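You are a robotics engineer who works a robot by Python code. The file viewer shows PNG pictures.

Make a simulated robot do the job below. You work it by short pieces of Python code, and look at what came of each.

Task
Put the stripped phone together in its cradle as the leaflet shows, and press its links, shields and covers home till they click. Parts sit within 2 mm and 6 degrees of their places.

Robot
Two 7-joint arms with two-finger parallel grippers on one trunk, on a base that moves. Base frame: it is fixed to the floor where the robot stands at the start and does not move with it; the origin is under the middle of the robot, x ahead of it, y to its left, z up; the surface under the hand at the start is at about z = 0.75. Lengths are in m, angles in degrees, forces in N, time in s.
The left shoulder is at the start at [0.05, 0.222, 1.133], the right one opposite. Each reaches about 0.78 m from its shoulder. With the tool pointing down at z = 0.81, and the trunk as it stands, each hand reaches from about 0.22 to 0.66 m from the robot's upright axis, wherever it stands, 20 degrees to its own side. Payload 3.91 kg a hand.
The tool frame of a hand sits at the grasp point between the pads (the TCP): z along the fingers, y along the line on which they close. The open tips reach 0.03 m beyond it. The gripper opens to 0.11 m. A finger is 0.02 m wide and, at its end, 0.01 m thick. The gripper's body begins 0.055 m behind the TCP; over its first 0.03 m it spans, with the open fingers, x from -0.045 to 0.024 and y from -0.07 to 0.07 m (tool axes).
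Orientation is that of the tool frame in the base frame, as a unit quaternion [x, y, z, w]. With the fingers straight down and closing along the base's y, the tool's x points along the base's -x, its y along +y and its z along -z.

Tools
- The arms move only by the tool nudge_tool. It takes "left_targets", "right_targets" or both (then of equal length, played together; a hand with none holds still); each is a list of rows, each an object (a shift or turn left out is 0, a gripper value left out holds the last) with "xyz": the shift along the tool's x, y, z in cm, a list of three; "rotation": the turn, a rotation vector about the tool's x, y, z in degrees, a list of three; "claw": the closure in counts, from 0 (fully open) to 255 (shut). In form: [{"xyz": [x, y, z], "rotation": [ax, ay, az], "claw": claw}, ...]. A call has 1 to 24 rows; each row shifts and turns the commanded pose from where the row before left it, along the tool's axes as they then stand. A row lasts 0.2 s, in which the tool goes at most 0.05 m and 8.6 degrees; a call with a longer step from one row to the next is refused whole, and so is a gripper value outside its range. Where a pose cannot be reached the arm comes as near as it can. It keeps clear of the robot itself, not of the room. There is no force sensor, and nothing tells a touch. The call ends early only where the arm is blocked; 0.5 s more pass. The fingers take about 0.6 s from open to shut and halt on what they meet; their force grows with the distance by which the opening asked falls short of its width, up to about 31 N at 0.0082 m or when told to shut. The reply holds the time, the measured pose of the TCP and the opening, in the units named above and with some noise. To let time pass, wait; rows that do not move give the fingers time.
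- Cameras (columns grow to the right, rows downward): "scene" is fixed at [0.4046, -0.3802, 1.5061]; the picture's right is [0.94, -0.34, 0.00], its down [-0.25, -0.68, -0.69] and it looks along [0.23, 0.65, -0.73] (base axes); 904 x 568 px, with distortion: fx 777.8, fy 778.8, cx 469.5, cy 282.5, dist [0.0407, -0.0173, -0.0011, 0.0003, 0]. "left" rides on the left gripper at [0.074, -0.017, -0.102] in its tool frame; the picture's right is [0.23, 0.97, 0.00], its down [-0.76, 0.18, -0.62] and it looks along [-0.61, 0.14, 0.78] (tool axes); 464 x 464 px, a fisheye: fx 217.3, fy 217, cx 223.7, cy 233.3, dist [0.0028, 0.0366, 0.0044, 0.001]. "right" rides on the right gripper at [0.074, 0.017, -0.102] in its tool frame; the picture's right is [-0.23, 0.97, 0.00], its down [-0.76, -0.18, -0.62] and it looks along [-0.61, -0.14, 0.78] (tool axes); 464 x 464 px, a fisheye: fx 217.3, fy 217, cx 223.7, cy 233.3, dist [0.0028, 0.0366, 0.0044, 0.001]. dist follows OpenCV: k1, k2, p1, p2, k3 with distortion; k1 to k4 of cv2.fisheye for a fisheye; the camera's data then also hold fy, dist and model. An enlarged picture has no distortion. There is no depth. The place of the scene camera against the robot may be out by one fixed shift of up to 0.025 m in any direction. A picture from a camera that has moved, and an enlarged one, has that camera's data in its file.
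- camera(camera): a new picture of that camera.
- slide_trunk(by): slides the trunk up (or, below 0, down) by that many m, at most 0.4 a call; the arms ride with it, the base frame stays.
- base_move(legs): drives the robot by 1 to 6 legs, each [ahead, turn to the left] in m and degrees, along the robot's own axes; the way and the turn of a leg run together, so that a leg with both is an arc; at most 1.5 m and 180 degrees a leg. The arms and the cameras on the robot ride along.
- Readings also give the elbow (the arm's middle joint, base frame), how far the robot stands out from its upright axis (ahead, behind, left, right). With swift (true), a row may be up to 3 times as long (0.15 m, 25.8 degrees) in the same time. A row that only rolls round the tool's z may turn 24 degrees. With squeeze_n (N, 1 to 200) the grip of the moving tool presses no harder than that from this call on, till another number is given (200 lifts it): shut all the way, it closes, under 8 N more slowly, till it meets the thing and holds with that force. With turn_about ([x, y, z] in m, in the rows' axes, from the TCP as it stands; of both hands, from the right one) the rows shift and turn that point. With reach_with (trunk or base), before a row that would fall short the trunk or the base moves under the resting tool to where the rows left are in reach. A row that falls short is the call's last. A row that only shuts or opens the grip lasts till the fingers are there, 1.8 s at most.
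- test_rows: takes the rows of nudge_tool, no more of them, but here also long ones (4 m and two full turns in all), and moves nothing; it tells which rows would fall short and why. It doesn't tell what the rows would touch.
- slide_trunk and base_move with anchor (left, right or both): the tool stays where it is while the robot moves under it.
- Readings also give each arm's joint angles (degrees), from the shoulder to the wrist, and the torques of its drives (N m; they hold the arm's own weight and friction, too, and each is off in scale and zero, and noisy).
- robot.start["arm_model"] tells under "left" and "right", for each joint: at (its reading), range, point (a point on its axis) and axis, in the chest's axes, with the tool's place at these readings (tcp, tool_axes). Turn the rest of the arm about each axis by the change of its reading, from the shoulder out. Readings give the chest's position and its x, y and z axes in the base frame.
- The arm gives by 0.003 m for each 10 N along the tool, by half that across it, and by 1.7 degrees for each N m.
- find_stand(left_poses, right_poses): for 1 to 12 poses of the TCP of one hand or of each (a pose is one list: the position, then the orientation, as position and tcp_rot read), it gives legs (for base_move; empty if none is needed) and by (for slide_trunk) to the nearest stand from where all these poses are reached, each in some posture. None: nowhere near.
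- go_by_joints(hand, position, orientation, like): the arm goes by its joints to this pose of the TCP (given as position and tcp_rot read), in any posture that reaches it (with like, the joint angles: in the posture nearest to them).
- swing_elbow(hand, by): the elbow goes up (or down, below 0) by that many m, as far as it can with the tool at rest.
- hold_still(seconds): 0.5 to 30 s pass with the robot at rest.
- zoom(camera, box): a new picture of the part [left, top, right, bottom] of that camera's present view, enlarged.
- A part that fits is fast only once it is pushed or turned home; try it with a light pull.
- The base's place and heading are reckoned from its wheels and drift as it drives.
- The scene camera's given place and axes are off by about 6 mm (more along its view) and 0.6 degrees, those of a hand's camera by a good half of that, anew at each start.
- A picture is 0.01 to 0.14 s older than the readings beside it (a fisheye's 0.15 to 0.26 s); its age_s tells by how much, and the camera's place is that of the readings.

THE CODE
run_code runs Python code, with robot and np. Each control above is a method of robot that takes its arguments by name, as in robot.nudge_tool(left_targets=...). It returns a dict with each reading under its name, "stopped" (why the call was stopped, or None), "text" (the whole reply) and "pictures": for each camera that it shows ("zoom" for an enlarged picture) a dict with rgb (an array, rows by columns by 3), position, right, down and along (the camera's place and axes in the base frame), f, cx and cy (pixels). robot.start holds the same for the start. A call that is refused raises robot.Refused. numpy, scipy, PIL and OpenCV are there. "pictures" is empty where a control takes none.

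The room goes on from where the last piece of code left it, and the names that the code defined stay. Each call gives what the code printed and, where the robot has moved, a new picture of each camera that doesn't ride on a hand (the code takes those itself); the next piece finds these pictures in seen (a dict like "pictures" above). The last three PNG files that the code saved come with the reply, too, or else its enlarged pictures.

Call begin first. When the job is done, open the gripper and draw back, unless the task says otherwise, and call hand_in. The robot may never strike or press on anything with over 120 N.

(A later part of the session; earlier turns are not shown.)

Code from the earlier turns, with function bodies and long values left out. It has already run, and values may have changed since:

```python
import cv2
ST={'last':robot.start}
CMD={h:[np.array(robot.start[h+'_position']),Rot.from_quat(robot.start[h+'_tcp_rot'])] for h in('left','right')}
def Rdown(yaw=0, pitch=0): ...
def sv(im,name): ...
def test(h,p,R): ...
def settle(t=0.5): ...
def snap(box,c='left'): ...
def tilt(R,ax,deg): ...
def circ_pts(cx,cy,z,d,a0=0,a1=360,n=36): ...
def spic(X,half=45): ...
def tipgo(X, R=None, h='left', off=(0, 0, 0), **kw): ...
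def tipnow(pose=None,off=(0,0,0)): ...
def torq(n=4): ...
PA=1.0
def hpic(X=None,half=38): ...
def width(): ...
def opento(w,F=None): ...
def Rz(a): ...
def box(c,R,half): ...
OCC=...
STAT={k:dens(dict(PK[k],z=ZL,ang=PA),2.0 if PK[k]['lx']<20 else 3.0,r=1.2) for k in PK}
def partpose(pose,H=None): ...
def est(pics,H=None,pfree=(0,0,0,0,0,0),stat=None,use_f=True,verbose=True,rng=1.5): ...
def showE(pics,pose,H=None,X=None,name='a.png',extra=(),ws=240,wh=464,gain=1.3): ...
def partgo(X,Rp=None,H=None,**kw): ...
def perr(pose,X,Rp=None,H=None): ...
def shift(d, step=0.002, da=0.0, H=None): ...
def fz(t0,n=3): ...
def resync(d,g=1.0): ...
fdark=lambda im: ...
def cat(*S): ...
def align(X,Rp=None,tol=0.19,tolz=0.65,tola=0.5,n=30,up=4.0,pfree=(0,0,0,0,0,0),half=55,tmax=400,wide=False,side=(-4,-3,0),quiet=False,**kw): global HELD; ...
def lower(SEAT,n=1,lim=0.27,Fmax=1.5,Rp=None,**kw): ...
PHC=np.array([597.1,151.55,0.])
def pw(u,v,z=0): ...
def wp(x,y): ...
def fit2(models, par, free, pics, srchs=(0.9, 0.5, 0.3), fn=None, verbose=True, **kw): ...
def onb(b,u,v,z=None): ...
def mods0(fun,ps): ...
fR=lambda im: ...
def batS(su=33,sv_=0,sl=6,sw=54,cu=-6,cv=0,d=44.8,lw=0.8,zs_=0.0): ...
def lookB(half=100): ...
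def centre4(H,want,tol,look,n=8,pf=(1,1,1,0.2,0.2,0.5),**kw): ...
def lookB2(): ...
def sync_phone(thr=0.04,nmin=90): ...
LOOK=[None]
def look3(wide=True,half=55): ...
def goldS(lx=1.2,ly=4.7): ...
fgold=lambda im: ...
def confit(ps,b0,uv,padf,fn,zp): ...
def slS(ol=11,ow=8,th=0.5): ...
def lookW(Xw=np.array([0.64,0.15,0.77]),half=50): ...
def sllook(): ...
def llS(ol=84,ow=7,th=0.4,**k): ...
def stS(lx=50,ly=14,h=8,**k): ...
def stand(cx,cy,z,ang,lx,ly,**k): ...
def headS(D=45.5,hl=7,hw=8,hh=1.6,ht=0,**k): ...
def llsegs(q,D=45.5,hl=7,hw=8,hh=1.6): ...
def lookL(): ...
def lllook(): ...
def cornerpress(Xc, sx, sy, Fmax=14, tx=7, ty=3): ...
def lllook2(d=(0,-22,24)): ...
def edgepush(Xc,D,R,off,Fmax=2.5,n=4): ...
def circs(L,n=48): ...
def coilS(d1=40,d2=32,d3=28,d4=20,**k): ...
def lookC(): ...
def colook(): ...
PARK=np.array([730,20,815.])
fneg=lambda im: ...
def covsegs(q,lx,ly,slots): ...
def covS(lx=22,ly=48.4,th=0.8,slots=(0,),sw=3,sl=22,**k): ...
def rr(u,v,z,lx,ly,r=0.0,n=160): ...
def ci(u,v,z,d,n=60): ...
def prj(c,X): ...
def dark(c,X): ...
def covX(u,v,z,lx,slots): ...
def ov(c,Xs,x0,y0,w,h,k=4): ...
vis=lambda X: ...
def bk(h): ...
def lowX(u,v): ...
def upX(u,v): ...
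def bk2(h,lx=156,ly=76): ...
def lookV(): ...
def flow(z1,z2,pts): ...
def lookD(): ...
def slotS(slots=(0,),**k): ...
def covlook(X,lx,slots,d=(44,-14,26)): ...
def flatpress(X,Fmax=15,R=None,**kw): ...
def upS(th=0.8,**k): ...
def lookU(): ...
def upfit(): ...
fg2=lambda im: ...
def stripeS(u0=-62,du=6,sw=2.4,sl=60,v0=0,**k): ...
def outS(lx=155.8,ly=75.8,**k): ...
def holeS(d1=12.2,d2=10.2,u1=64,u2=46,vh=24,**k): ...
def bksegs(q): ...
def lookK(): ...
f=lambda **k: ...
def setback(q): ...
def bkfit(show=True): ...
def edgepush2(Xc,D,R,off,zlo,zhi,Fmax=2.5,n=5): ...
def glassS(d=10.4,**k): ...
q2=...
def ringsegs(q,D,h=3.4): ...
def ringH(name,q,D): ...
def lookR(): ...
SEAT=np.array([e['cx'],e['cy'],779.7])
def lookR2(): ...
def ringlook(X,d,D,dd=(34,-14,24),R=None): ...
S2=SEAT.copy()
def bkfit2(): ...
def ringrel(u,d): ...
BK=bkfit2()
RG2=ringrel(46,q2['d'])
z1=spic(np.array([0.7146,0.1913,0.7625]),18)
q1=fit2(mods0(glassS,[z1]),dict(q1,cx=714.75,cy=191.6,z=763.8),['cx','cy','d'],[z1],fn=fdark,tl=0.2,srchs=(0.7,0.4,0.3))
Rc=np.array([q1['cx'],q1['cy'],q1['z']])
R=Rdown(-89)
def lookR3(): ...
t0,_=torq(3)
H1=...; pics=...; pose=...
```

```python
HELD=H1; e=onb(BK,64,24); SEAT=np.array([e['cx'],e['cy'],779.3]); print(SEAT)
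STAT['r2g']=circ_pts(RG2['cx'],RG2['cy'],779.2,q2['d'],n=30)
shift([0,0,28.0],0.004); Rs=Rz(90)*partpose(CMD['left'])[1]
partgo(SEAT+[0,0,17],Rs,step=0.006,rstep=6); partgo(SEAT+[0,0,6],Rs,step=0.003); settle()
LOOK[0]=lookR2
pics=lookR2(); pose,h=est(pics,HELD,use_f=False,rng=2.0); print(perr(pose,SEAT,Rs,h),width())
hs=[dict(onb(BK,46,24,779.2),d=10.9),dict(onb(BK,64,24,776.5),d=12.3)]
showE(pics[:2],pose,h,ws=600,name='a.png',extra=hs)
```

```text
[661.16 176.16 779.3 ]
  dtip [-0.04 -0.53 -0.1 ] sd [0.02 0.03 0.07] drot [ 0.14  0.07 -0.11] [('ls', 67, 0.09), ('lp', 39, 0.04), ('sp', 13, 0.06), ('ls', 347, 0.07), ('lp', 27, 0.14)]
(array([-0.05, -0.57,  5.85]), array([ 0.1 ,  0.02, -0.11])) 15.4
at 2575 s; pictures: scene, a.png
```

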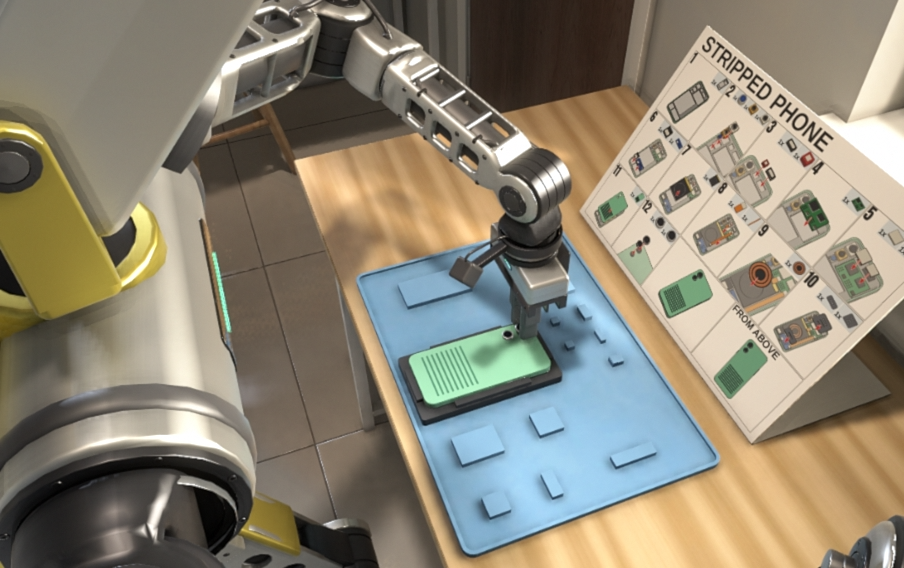

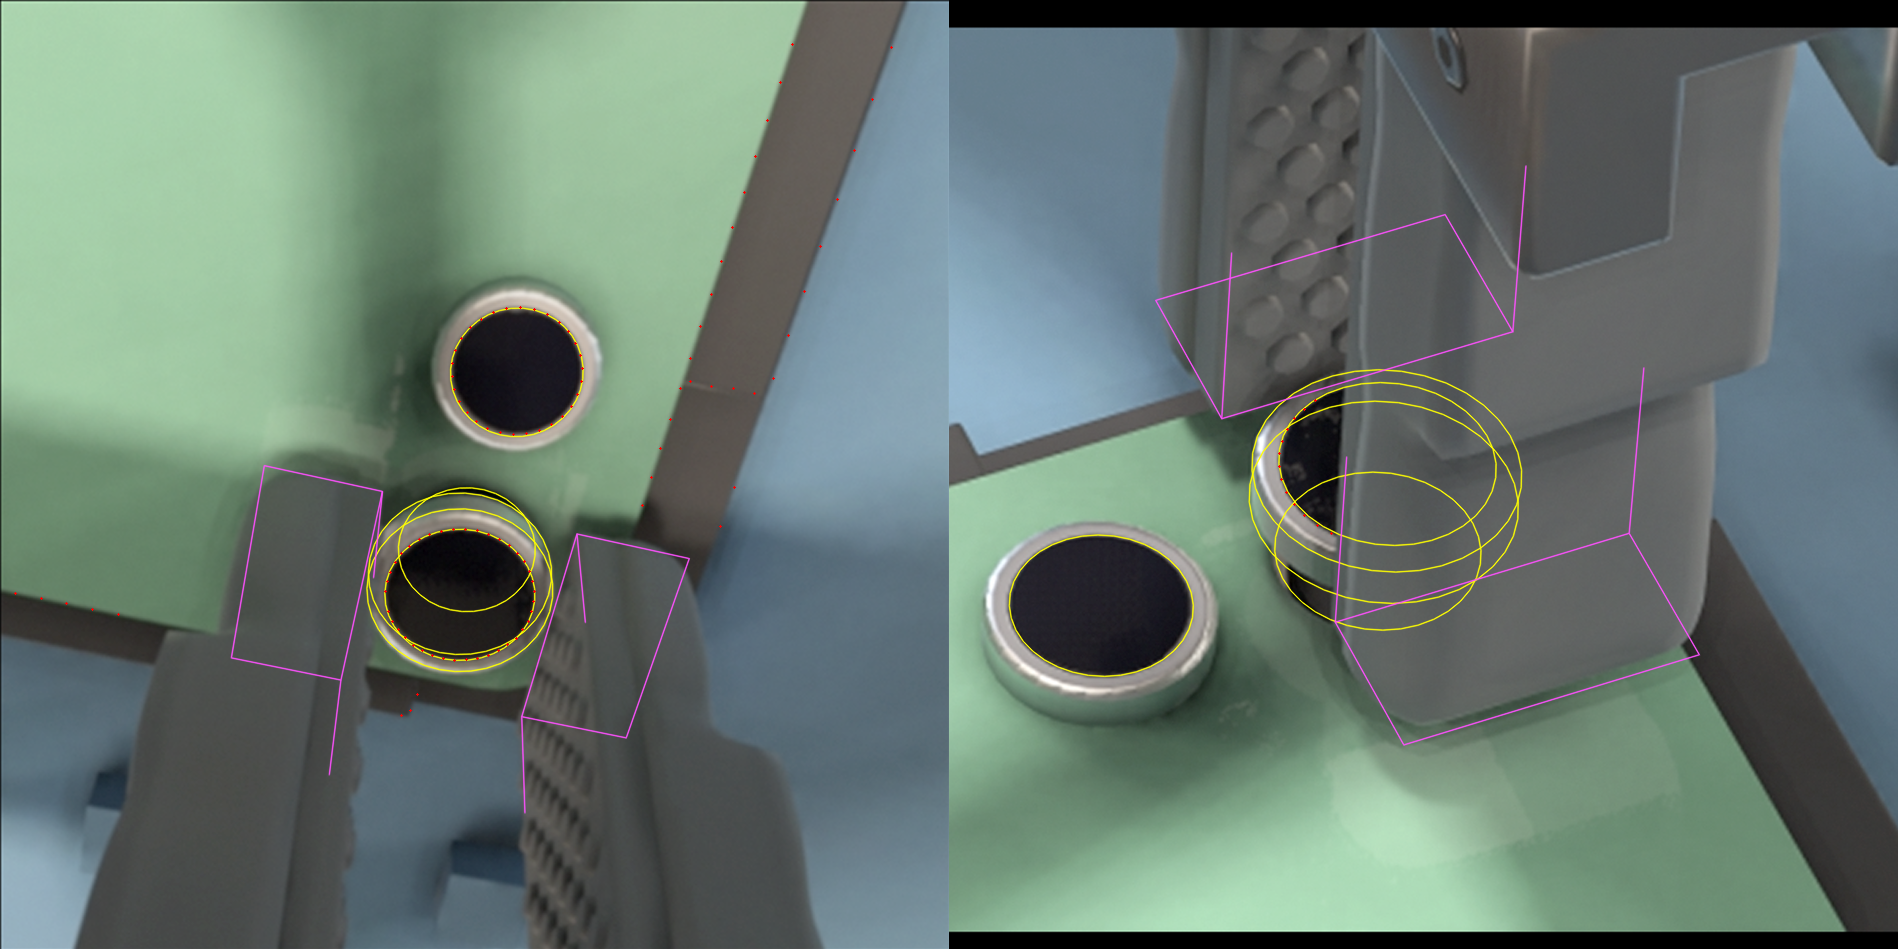

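```python
resync(tipnow(pose)-tipnow(),0.8)
partgo(SEAT+[0,0,2.5],Rs,step=0.002)
pics,pose,ok=align(SEAT+[0,0,2.5],Rs,tol=0.27,tola=5,n=14,up=3.5,side=(3,-3,0))
if ok:
    good,F,pics,pose=lower(SEAT,2,lim=0.5,Fmax=0.5,Rp=Rs); e,_=perr(pose,SEAT,Rs)
    if np.abs(e[:2]).max()<0.55 and e[2]<1.3:
        opento(19.5,1); settle(); shift([0,0,5.0],0.002); shift([0,0,16.0],0.005); HELD=None; LOOK[0]=None
        RG1=ringlook(SEAT,q1['d'],16,dd=(36,-14,26))
```

```text
dtip [0.44 0.45 0.11] sd [0.02 0.03 0.06] drot [ 0.18  0.05 -0.11] [('ls', 71, 0.08), ('lp', 39, 0.04), ('sp', 10, 0.13), ('ls', 341, 0.06), ('lp', 22, 0.17)]
0: 0.50 0.37 0.08 a-0.1 | 1: 0.41 0.38 0.83 a-0.1 | 2: 0.15 -0.20 0.33 a-0.1 OK dt [ 0.07 -0.14  0.24] tilt [ 0.17 -0.  ] 42
err [ 0.21 -0.15  1.86] [ 0.17  0.02 -0.11]
F [ 0.   0.1 -0.1]
err [-0.58  0.29  0.5 ] [ 0.17 -0.03 -0.12]
F [ 0.3 -0.1 -0.1]
at 2587 s; pictures: scene, 5799_zoom.png, 5800_zoom.png, 5801_zoom.png
```

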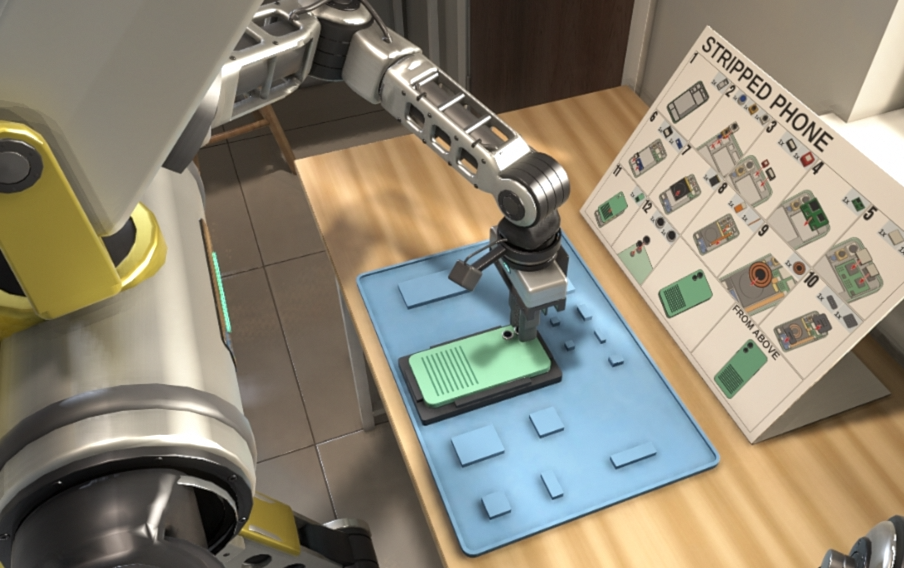

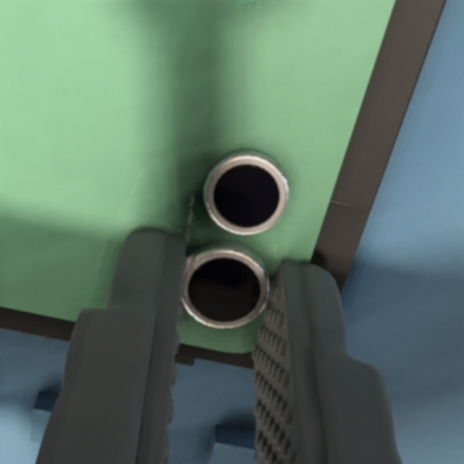

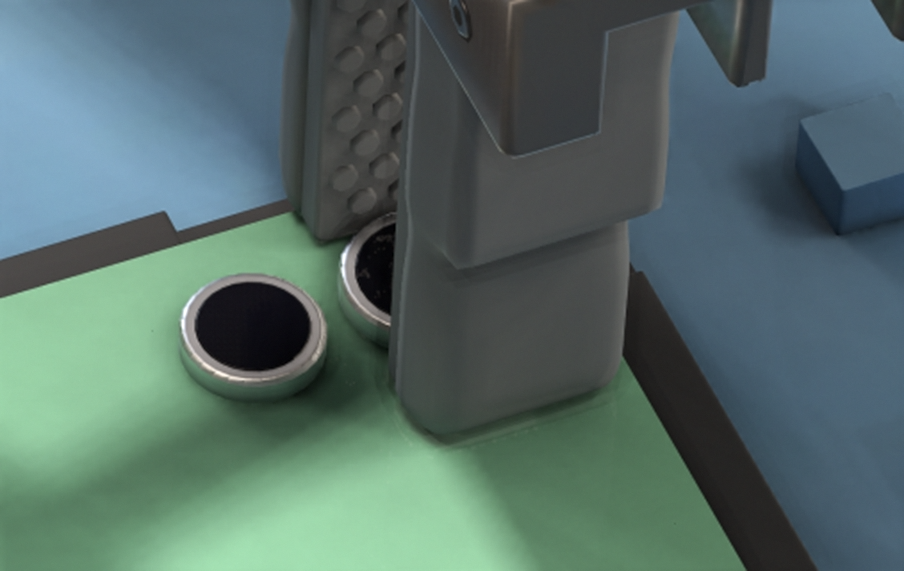

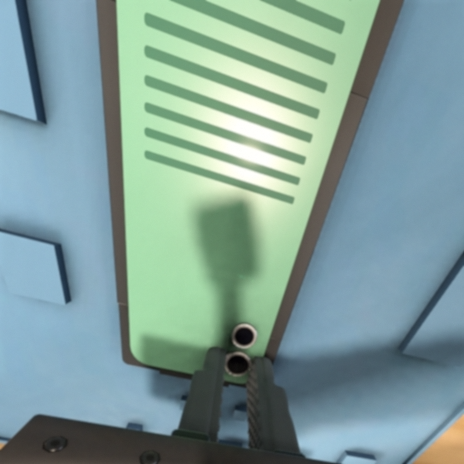

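```python
shift([0,0,3.0],0.002); partgo(SEAT+[0,0,1.0],Rs,step=0.002)
pics,pose,ok=align(SEAT+[0,0,1.0],Rs,tol=0.3,tolz=0.55,tola=5,n=14,up=3.5,side=(3,-3,0))
if ok:
    opento(19.5,1); settle(); shift([0,0,5.0],0.002); shift([0,0,16.0],0.005); HELD=None; LOOK[0]=None
    RG1=ringlook(SEAT,q1['d'],16,dd=(36,-14,26))
```

```text
dtip [-0.53  0.37 -0.  ] sd [0.02 0.03 0.06] drot [ 0.19  0.08 -0.1 ] [('ls', 68, 0.06), ('lp', 39, 0.04), ('sp', 10, 0.14), ('ls', 344, 0.07), ('lp', 22, 0.14)]
0: -0.54 0.32 -0.01 a-0.1 | 1: 0.45 -0.14 0.20 a-0.1 | 2: 0.16 -0.07 -0.04 a-0.1 OK dt [ 0.15 -0.1  -0.06] tilt [0.17 0.02] 38
  dtip [ 0.13  0.41 -0.93] sd [0.04 0.05 0.12] drot [-0.18  0.07  0.25] [('ls', 69, 0.09), ('ls', 340, 0.07)]
{'cx': 661.2, 'cy': 176.15, 'z': 779.23} n [40, 40] med 0.039
  on cover [64.04 23.99  2.73]
at 2603 s; pictures: scene, a.png
```

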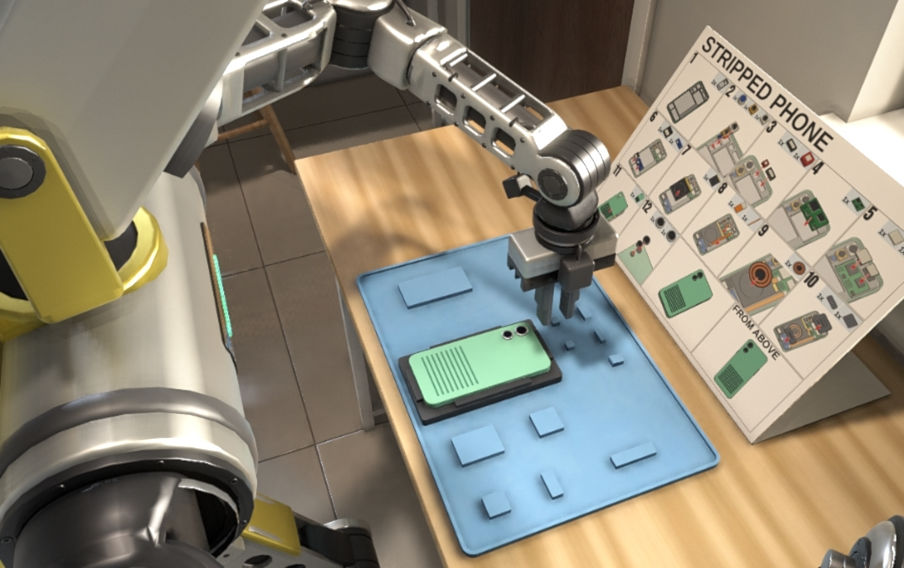

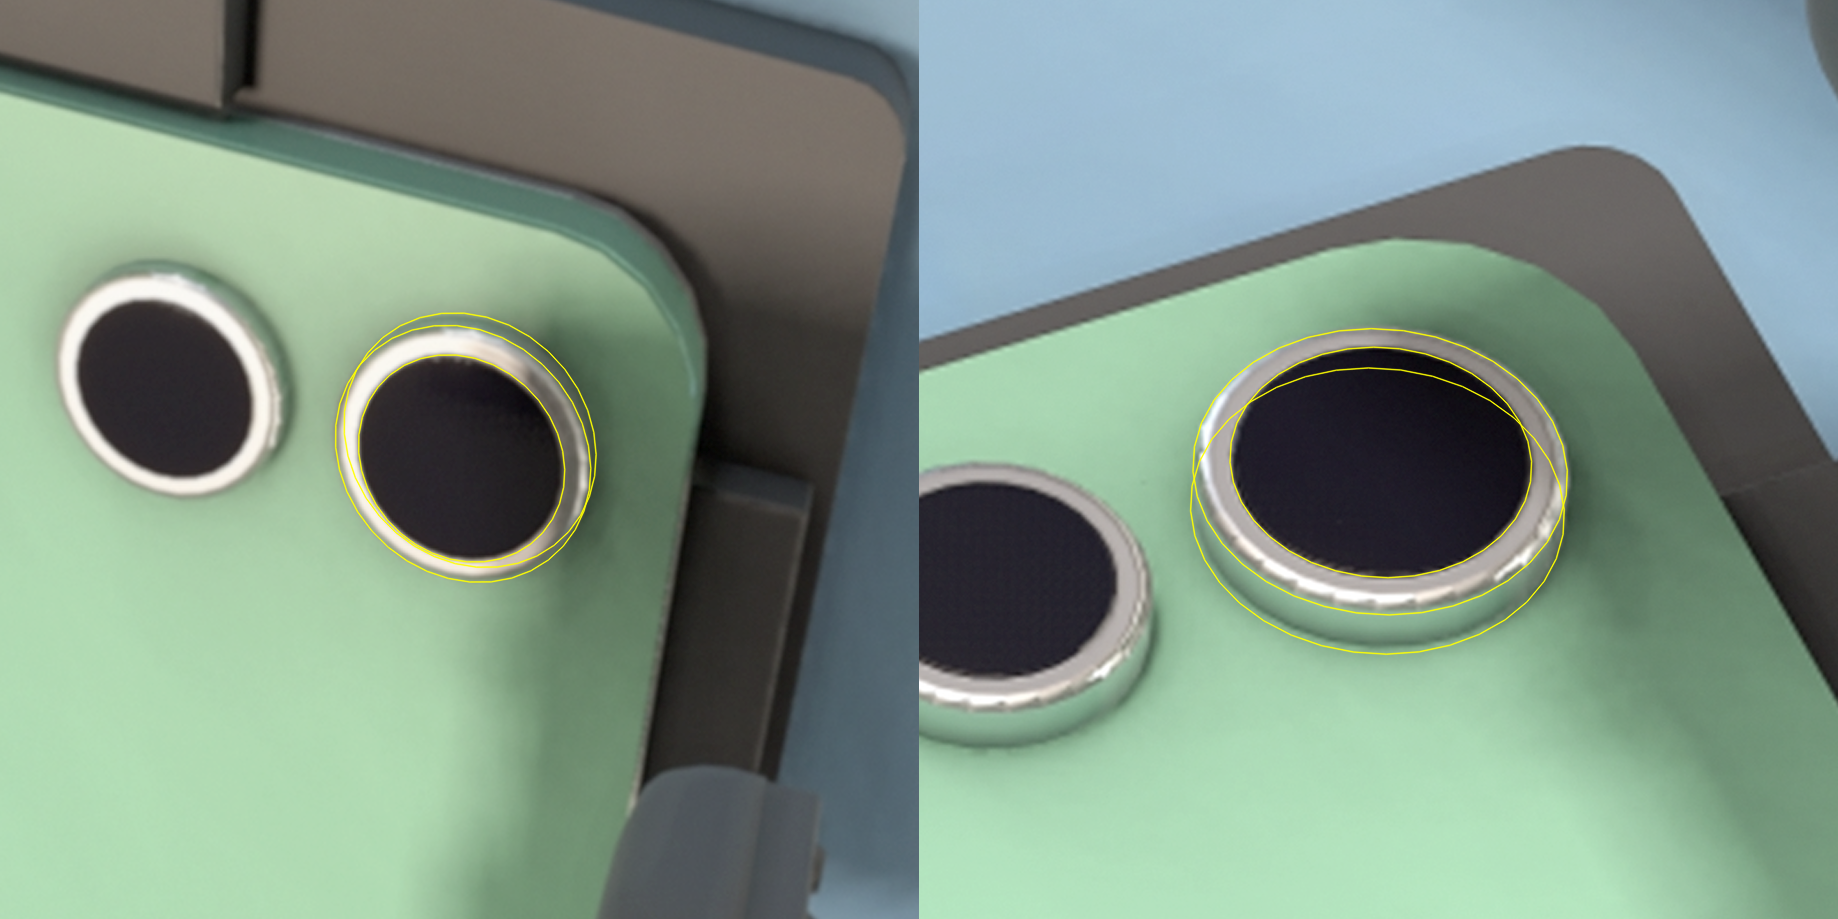

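```python
opento(0,10); OCC['r1']=box([RG1['cx'],RG1['cy'],777.9],Rz(PA),[7,7,1.4])
flatpress([RG1['cx']+0.8,RG1['cy'],779.3],13)
BK=bkfit2(); RG1=ringrel(64,q1['d'])
for u,D,du in((64,16,2.0),(46,14,-2.0)):
    e=onb(BK,u+du,24-D/2-1.6)
    edgepush([e['cx'],e['cy'],777.8],Rz(PA).apply([0,1,0]),tilt(Rdown(PA-90),'x',-5),np.array([10.0,0,0]),Fmax=2.0)
    BK=bkfit2(); ringrel(46,q2['d']); ringrel(64,q1['d'])
```

```text
dtip [ 0.08  0.02 -0.48] sd [0.04 0.06 0.11] drot [-0.    0.2   0.08] [('ls', 54, 0.13), ('ls', 154, 0.05)]
over err [ 0.02 -0.02 -0.44]
cmd 779.8 F [ 0.1  0.1 -0.2] tip nan
cmd 778.8 F [0.2 0.2 0.7] tip nan
cmd 777.8 F [-0.4  0.8  5.3] tip nan
cmd 776.8 F [-0.6  2.7  7.9] tip nan
cmd 775.8 F [-1.2  1.4  9.2] tip nan
cmd 774.8 F [-1.7  1.7 11.3] tip nan
cmd 773.8 F [-2.3  1.9 13.3] tip nan
{'cx': 597.78, 'cy': 151.26, 'ang': 0.74} n [216] med 0.012
{'cx': 661.36, 'cy': 176.07} n [40] med 0.017
  on cover [63.89 23.99  0.  ]
  dtip [ 0.25 -0.36  0.06] sd [0.03 0.04 0.08] drot [ 0.14 -0.09  0.31] [('ls', 74, 0.07), ('ls', 251, 0.07)]
over err [ 0.26 -0.39  0.06]
down [ 0.1  0.1 -0. ]
down [0.  0.1 0. ]
down [ 0.  -0.1 -0.2]
push [ 0.  -0.1  0.3] edge [-0.25  1.06 -0.39]
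push [-0.  -0.1  0.2] edge [0.   1.65 0.32]
push [ 0.1 -2.9  0.4] edge [-0.11  1.75 -0.29]
{'cx': 597.87, 'cy': 151.61, 'ang': 1.06} n [216] med 0.011
{'cx': 643.33, 'cy': 176.45} n [40] med 0.011
  on cover [45.91 23.99  0.  ]
{'cx': 661.3, 'cy': 176.78} n [40] med 0.015
  on cover [63.89 23.99  0.  ]
  dtip [-0.62  0.74  0.23] sd [0.03 0.03 0.04] drot [-0.05  0.01  0.17] [('ls', 94, 0.04), ('ls', 360, 0.06)]
over err [-0.61  0.73  0.24]
over err [ 0.57  0.28 -0.04]
down [-0.1  0.2  0.1]
down [ 0.1  0.1 -0.1]
down [ 0.1  0.  -0.2]
push [-0.1 -0.   0. ] edge [ 0.46  0.22 -0.03]
push [ 0.1  0.2 -0.1] edge [-0.15  1.47 -0.02]
push [ 0.2 -2.9  0.4] edge [0.33 1.92 0.15]
{'cx': 597.86, 'cy': 151.63, 'ang': 1.06} n [216] med 0.011
{'cx': 643.33, 'cy': 176.46} n [40] med 0.013
  on cover [45.91 23.99  0.  ]
{'cx': 661.29, 'cy': 176.8} n [40] med 0.016
  on cover [63.88 23.99  0.  ]
at 2667 s; pictures: scene, b.png, a.png
```

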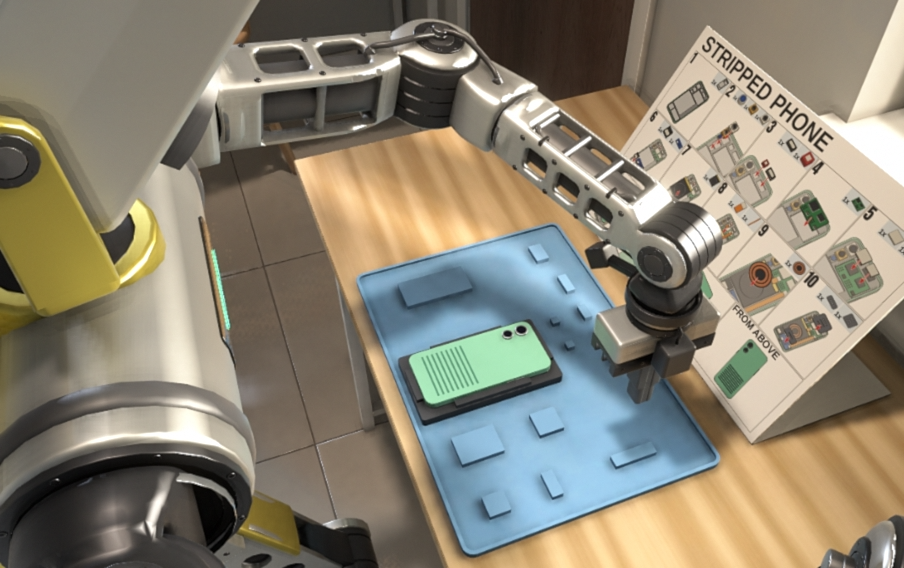

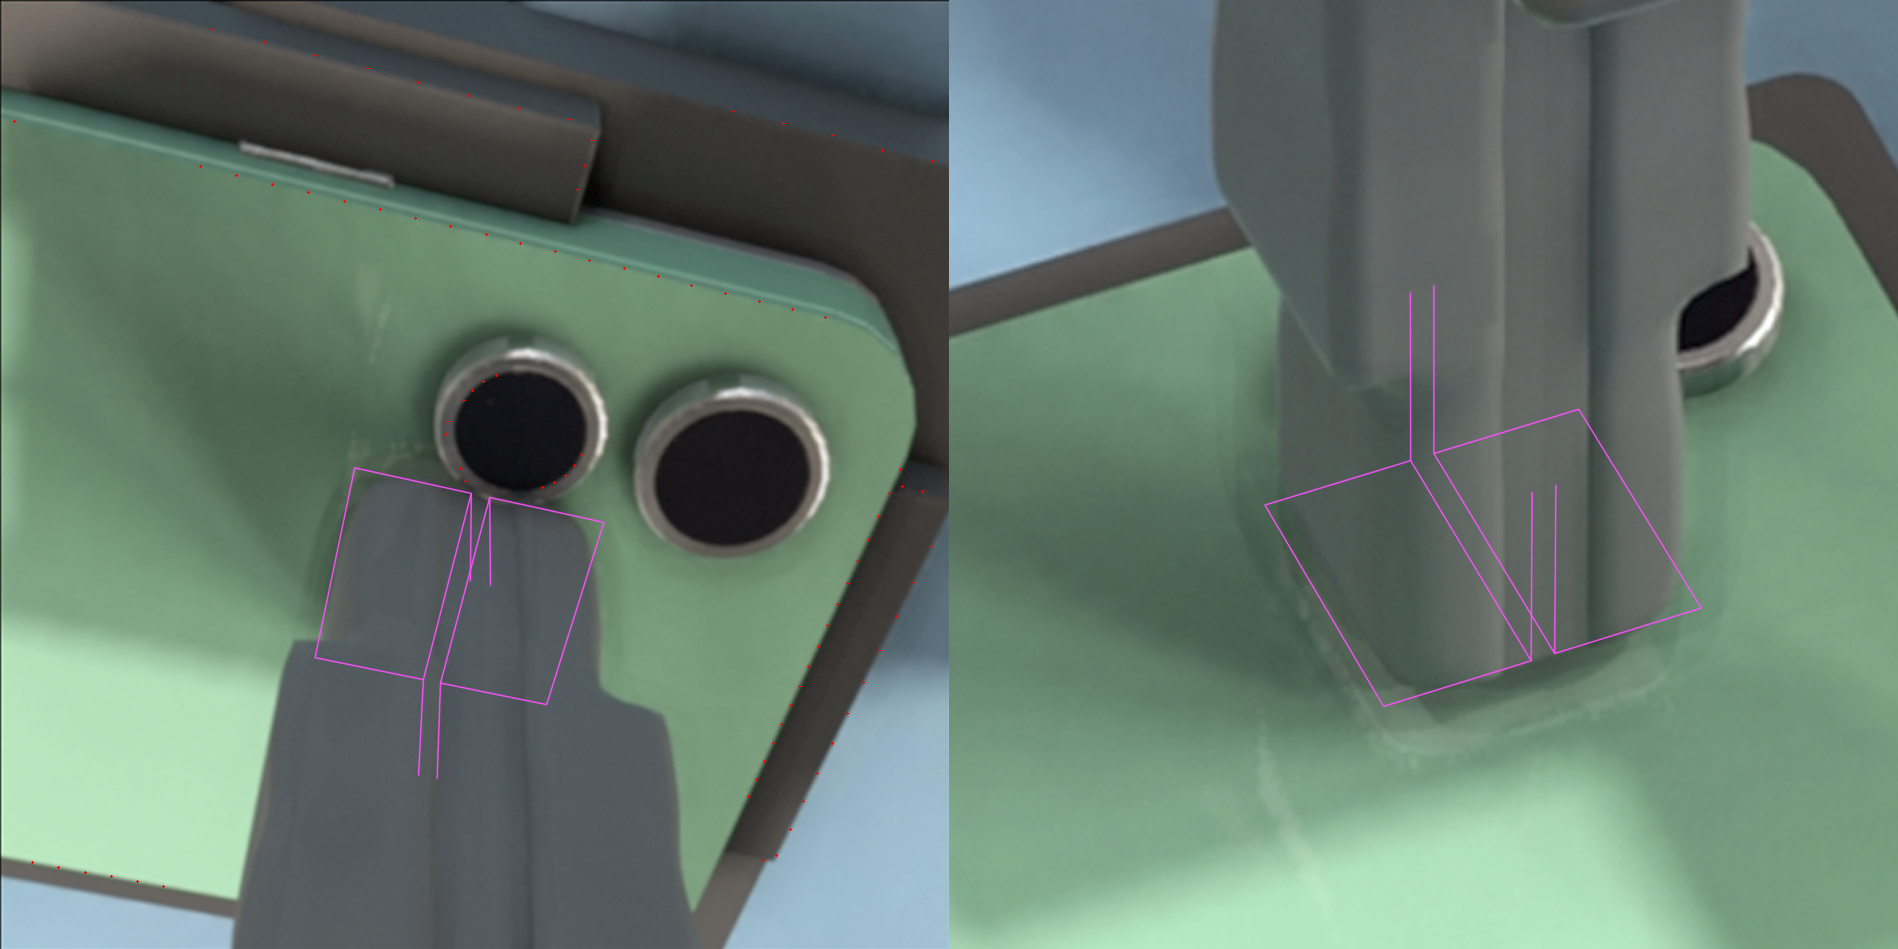

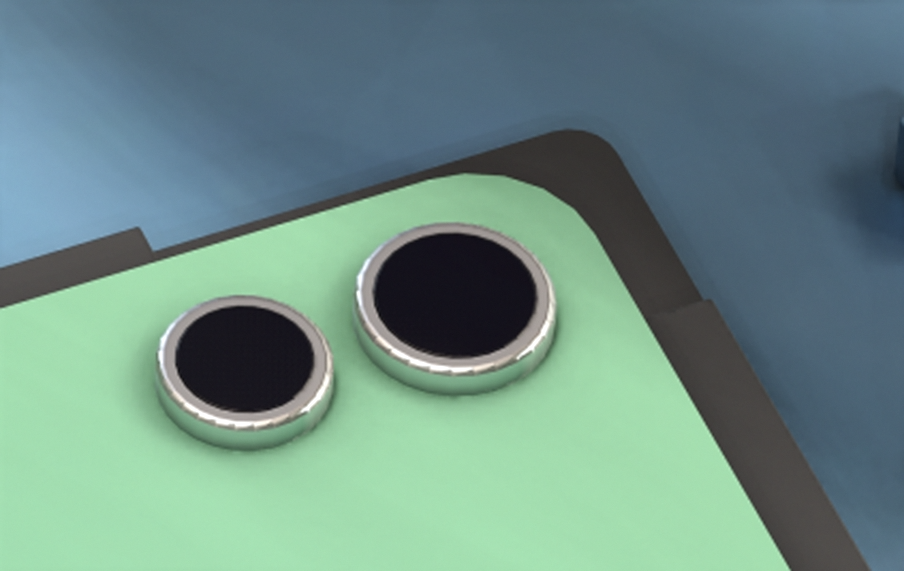

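```python
tipgo([700,40,860]); opento(109,200)
tipgo([600,120,900],Rdown(-89)); settle()
r=robot.camera(camera='left'); hl=r['pictures']['left']['rgb']
print(test('left',np.array([0.56,0.36,0.96]),Rdown(0)))
tipgo([560,360,930],Rdown(0)); settle(2.0)
za=snap([340,215,740,565],'scene'); zb=spic(np.r_[pw(0,0)[:2],772]/1000,95)
sv(cv2.resize(za['rgb'],None,fx=1.8,fy=1.8,interpolation=cv2.INTER_CUBIC),'a.png')
sv(np.hstack([zb['rgb'][:568],cv2.resize(hl,(568,568))]),'b.png')
print(ST['last']['text'][:260])
```

```text
every row is in reach
time_s: 2677.9
left_position: [0.5601, 0.3608, 0.9591]
left_tcp_rot: [-0.001, 1.0, -0.002, 0.0]
left_width: 0.1091
left_joint angles: [91.3, 89.7, -88.0, 126.8, 92.2, -92.5, 37.3]
left_joint torques: [5.9, 0.43, 5.36, -1.18, 0.04, 0.0, -0.01]
left_elbow: [0.32
at 2678 s; pictures: scene, a.png, b.png
```

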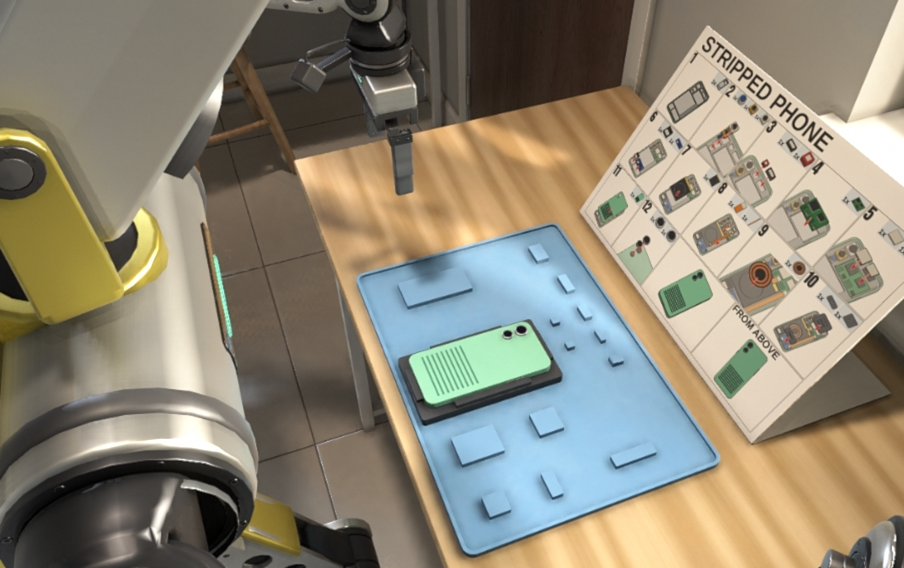

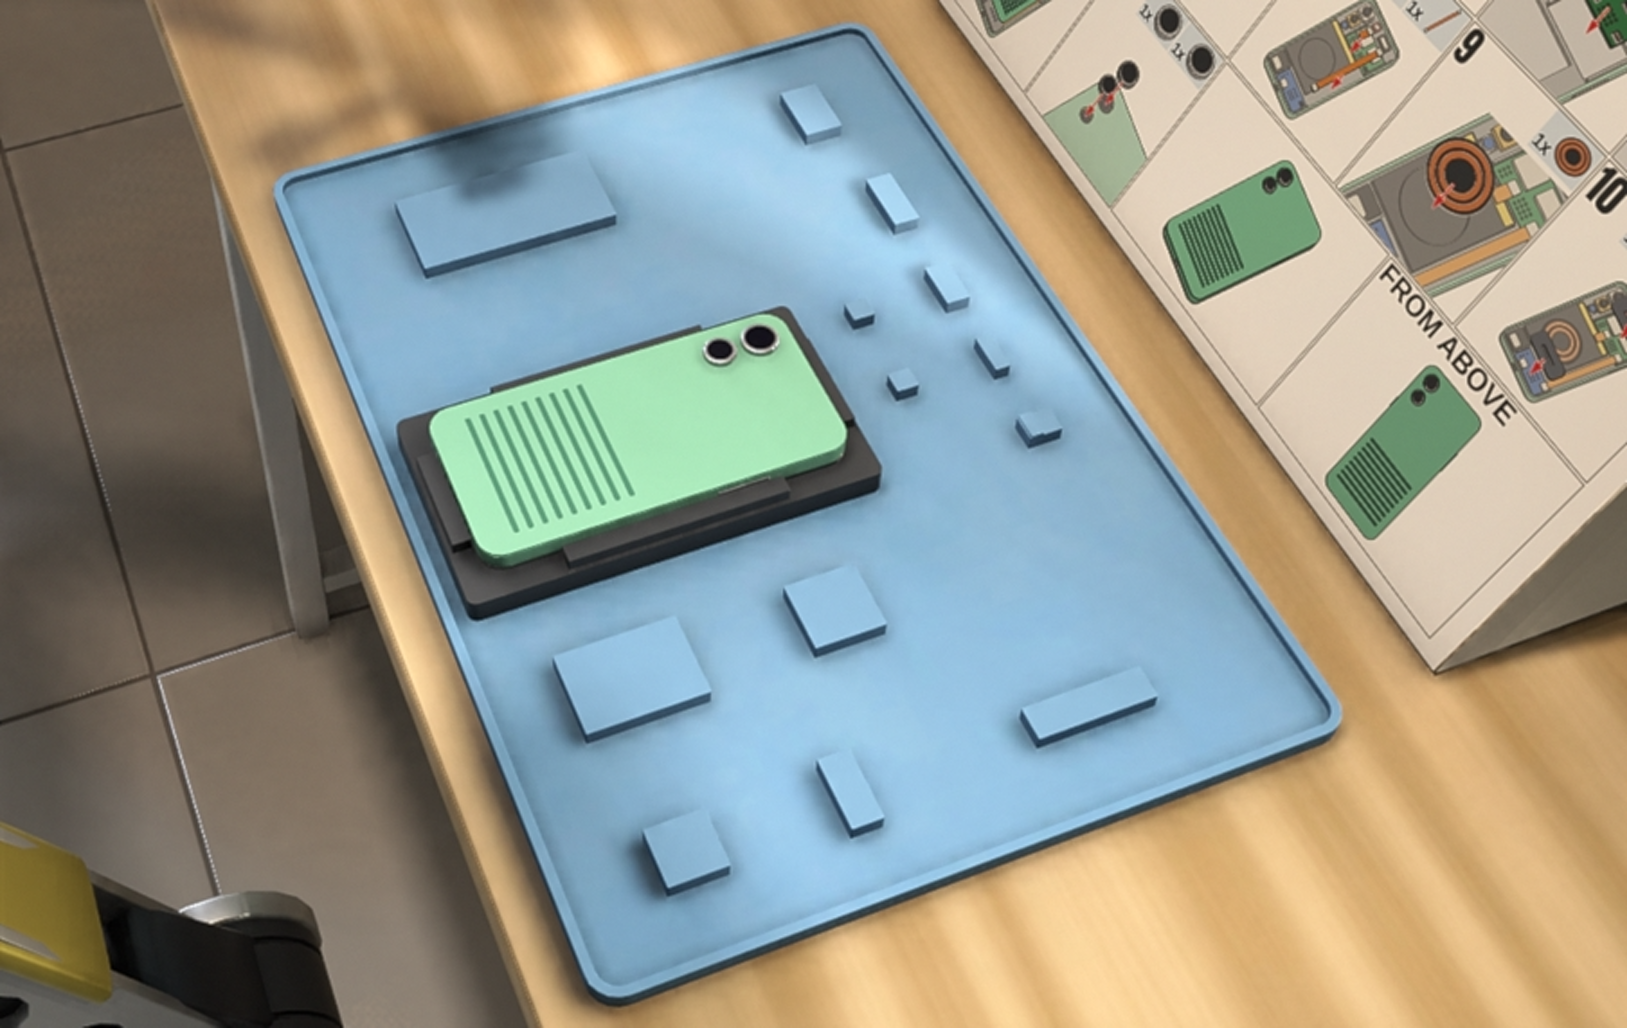

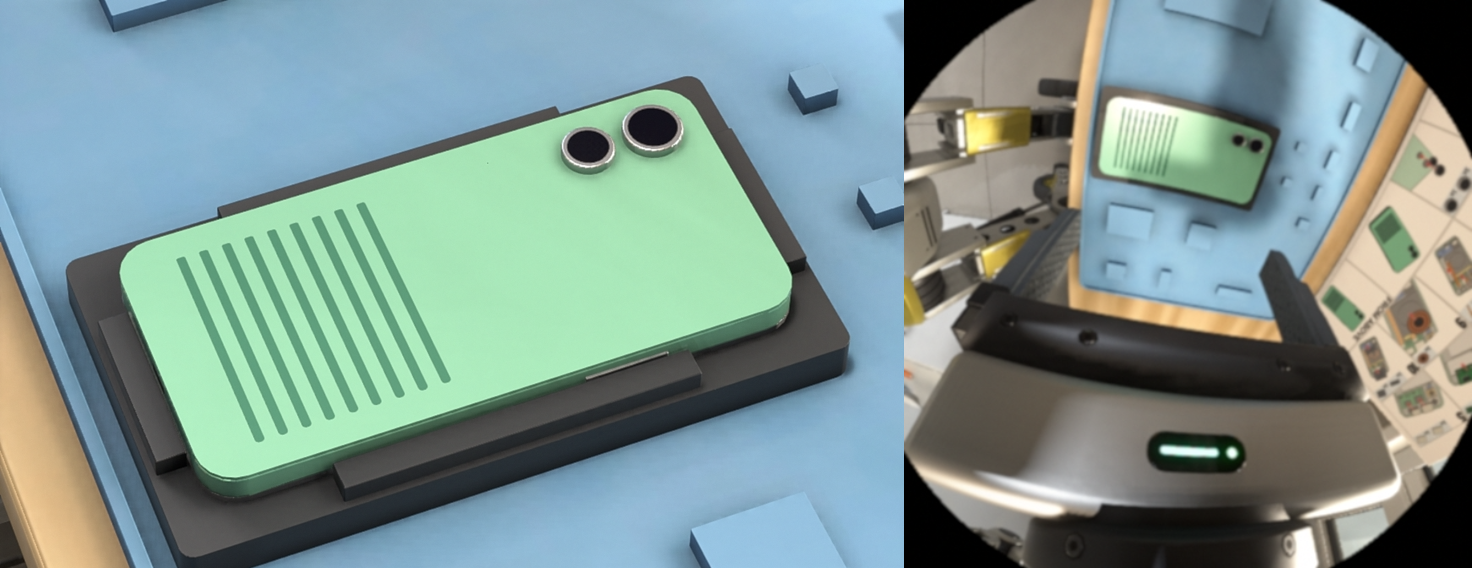

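Request:
hand_in()

```text
Handed in.
```

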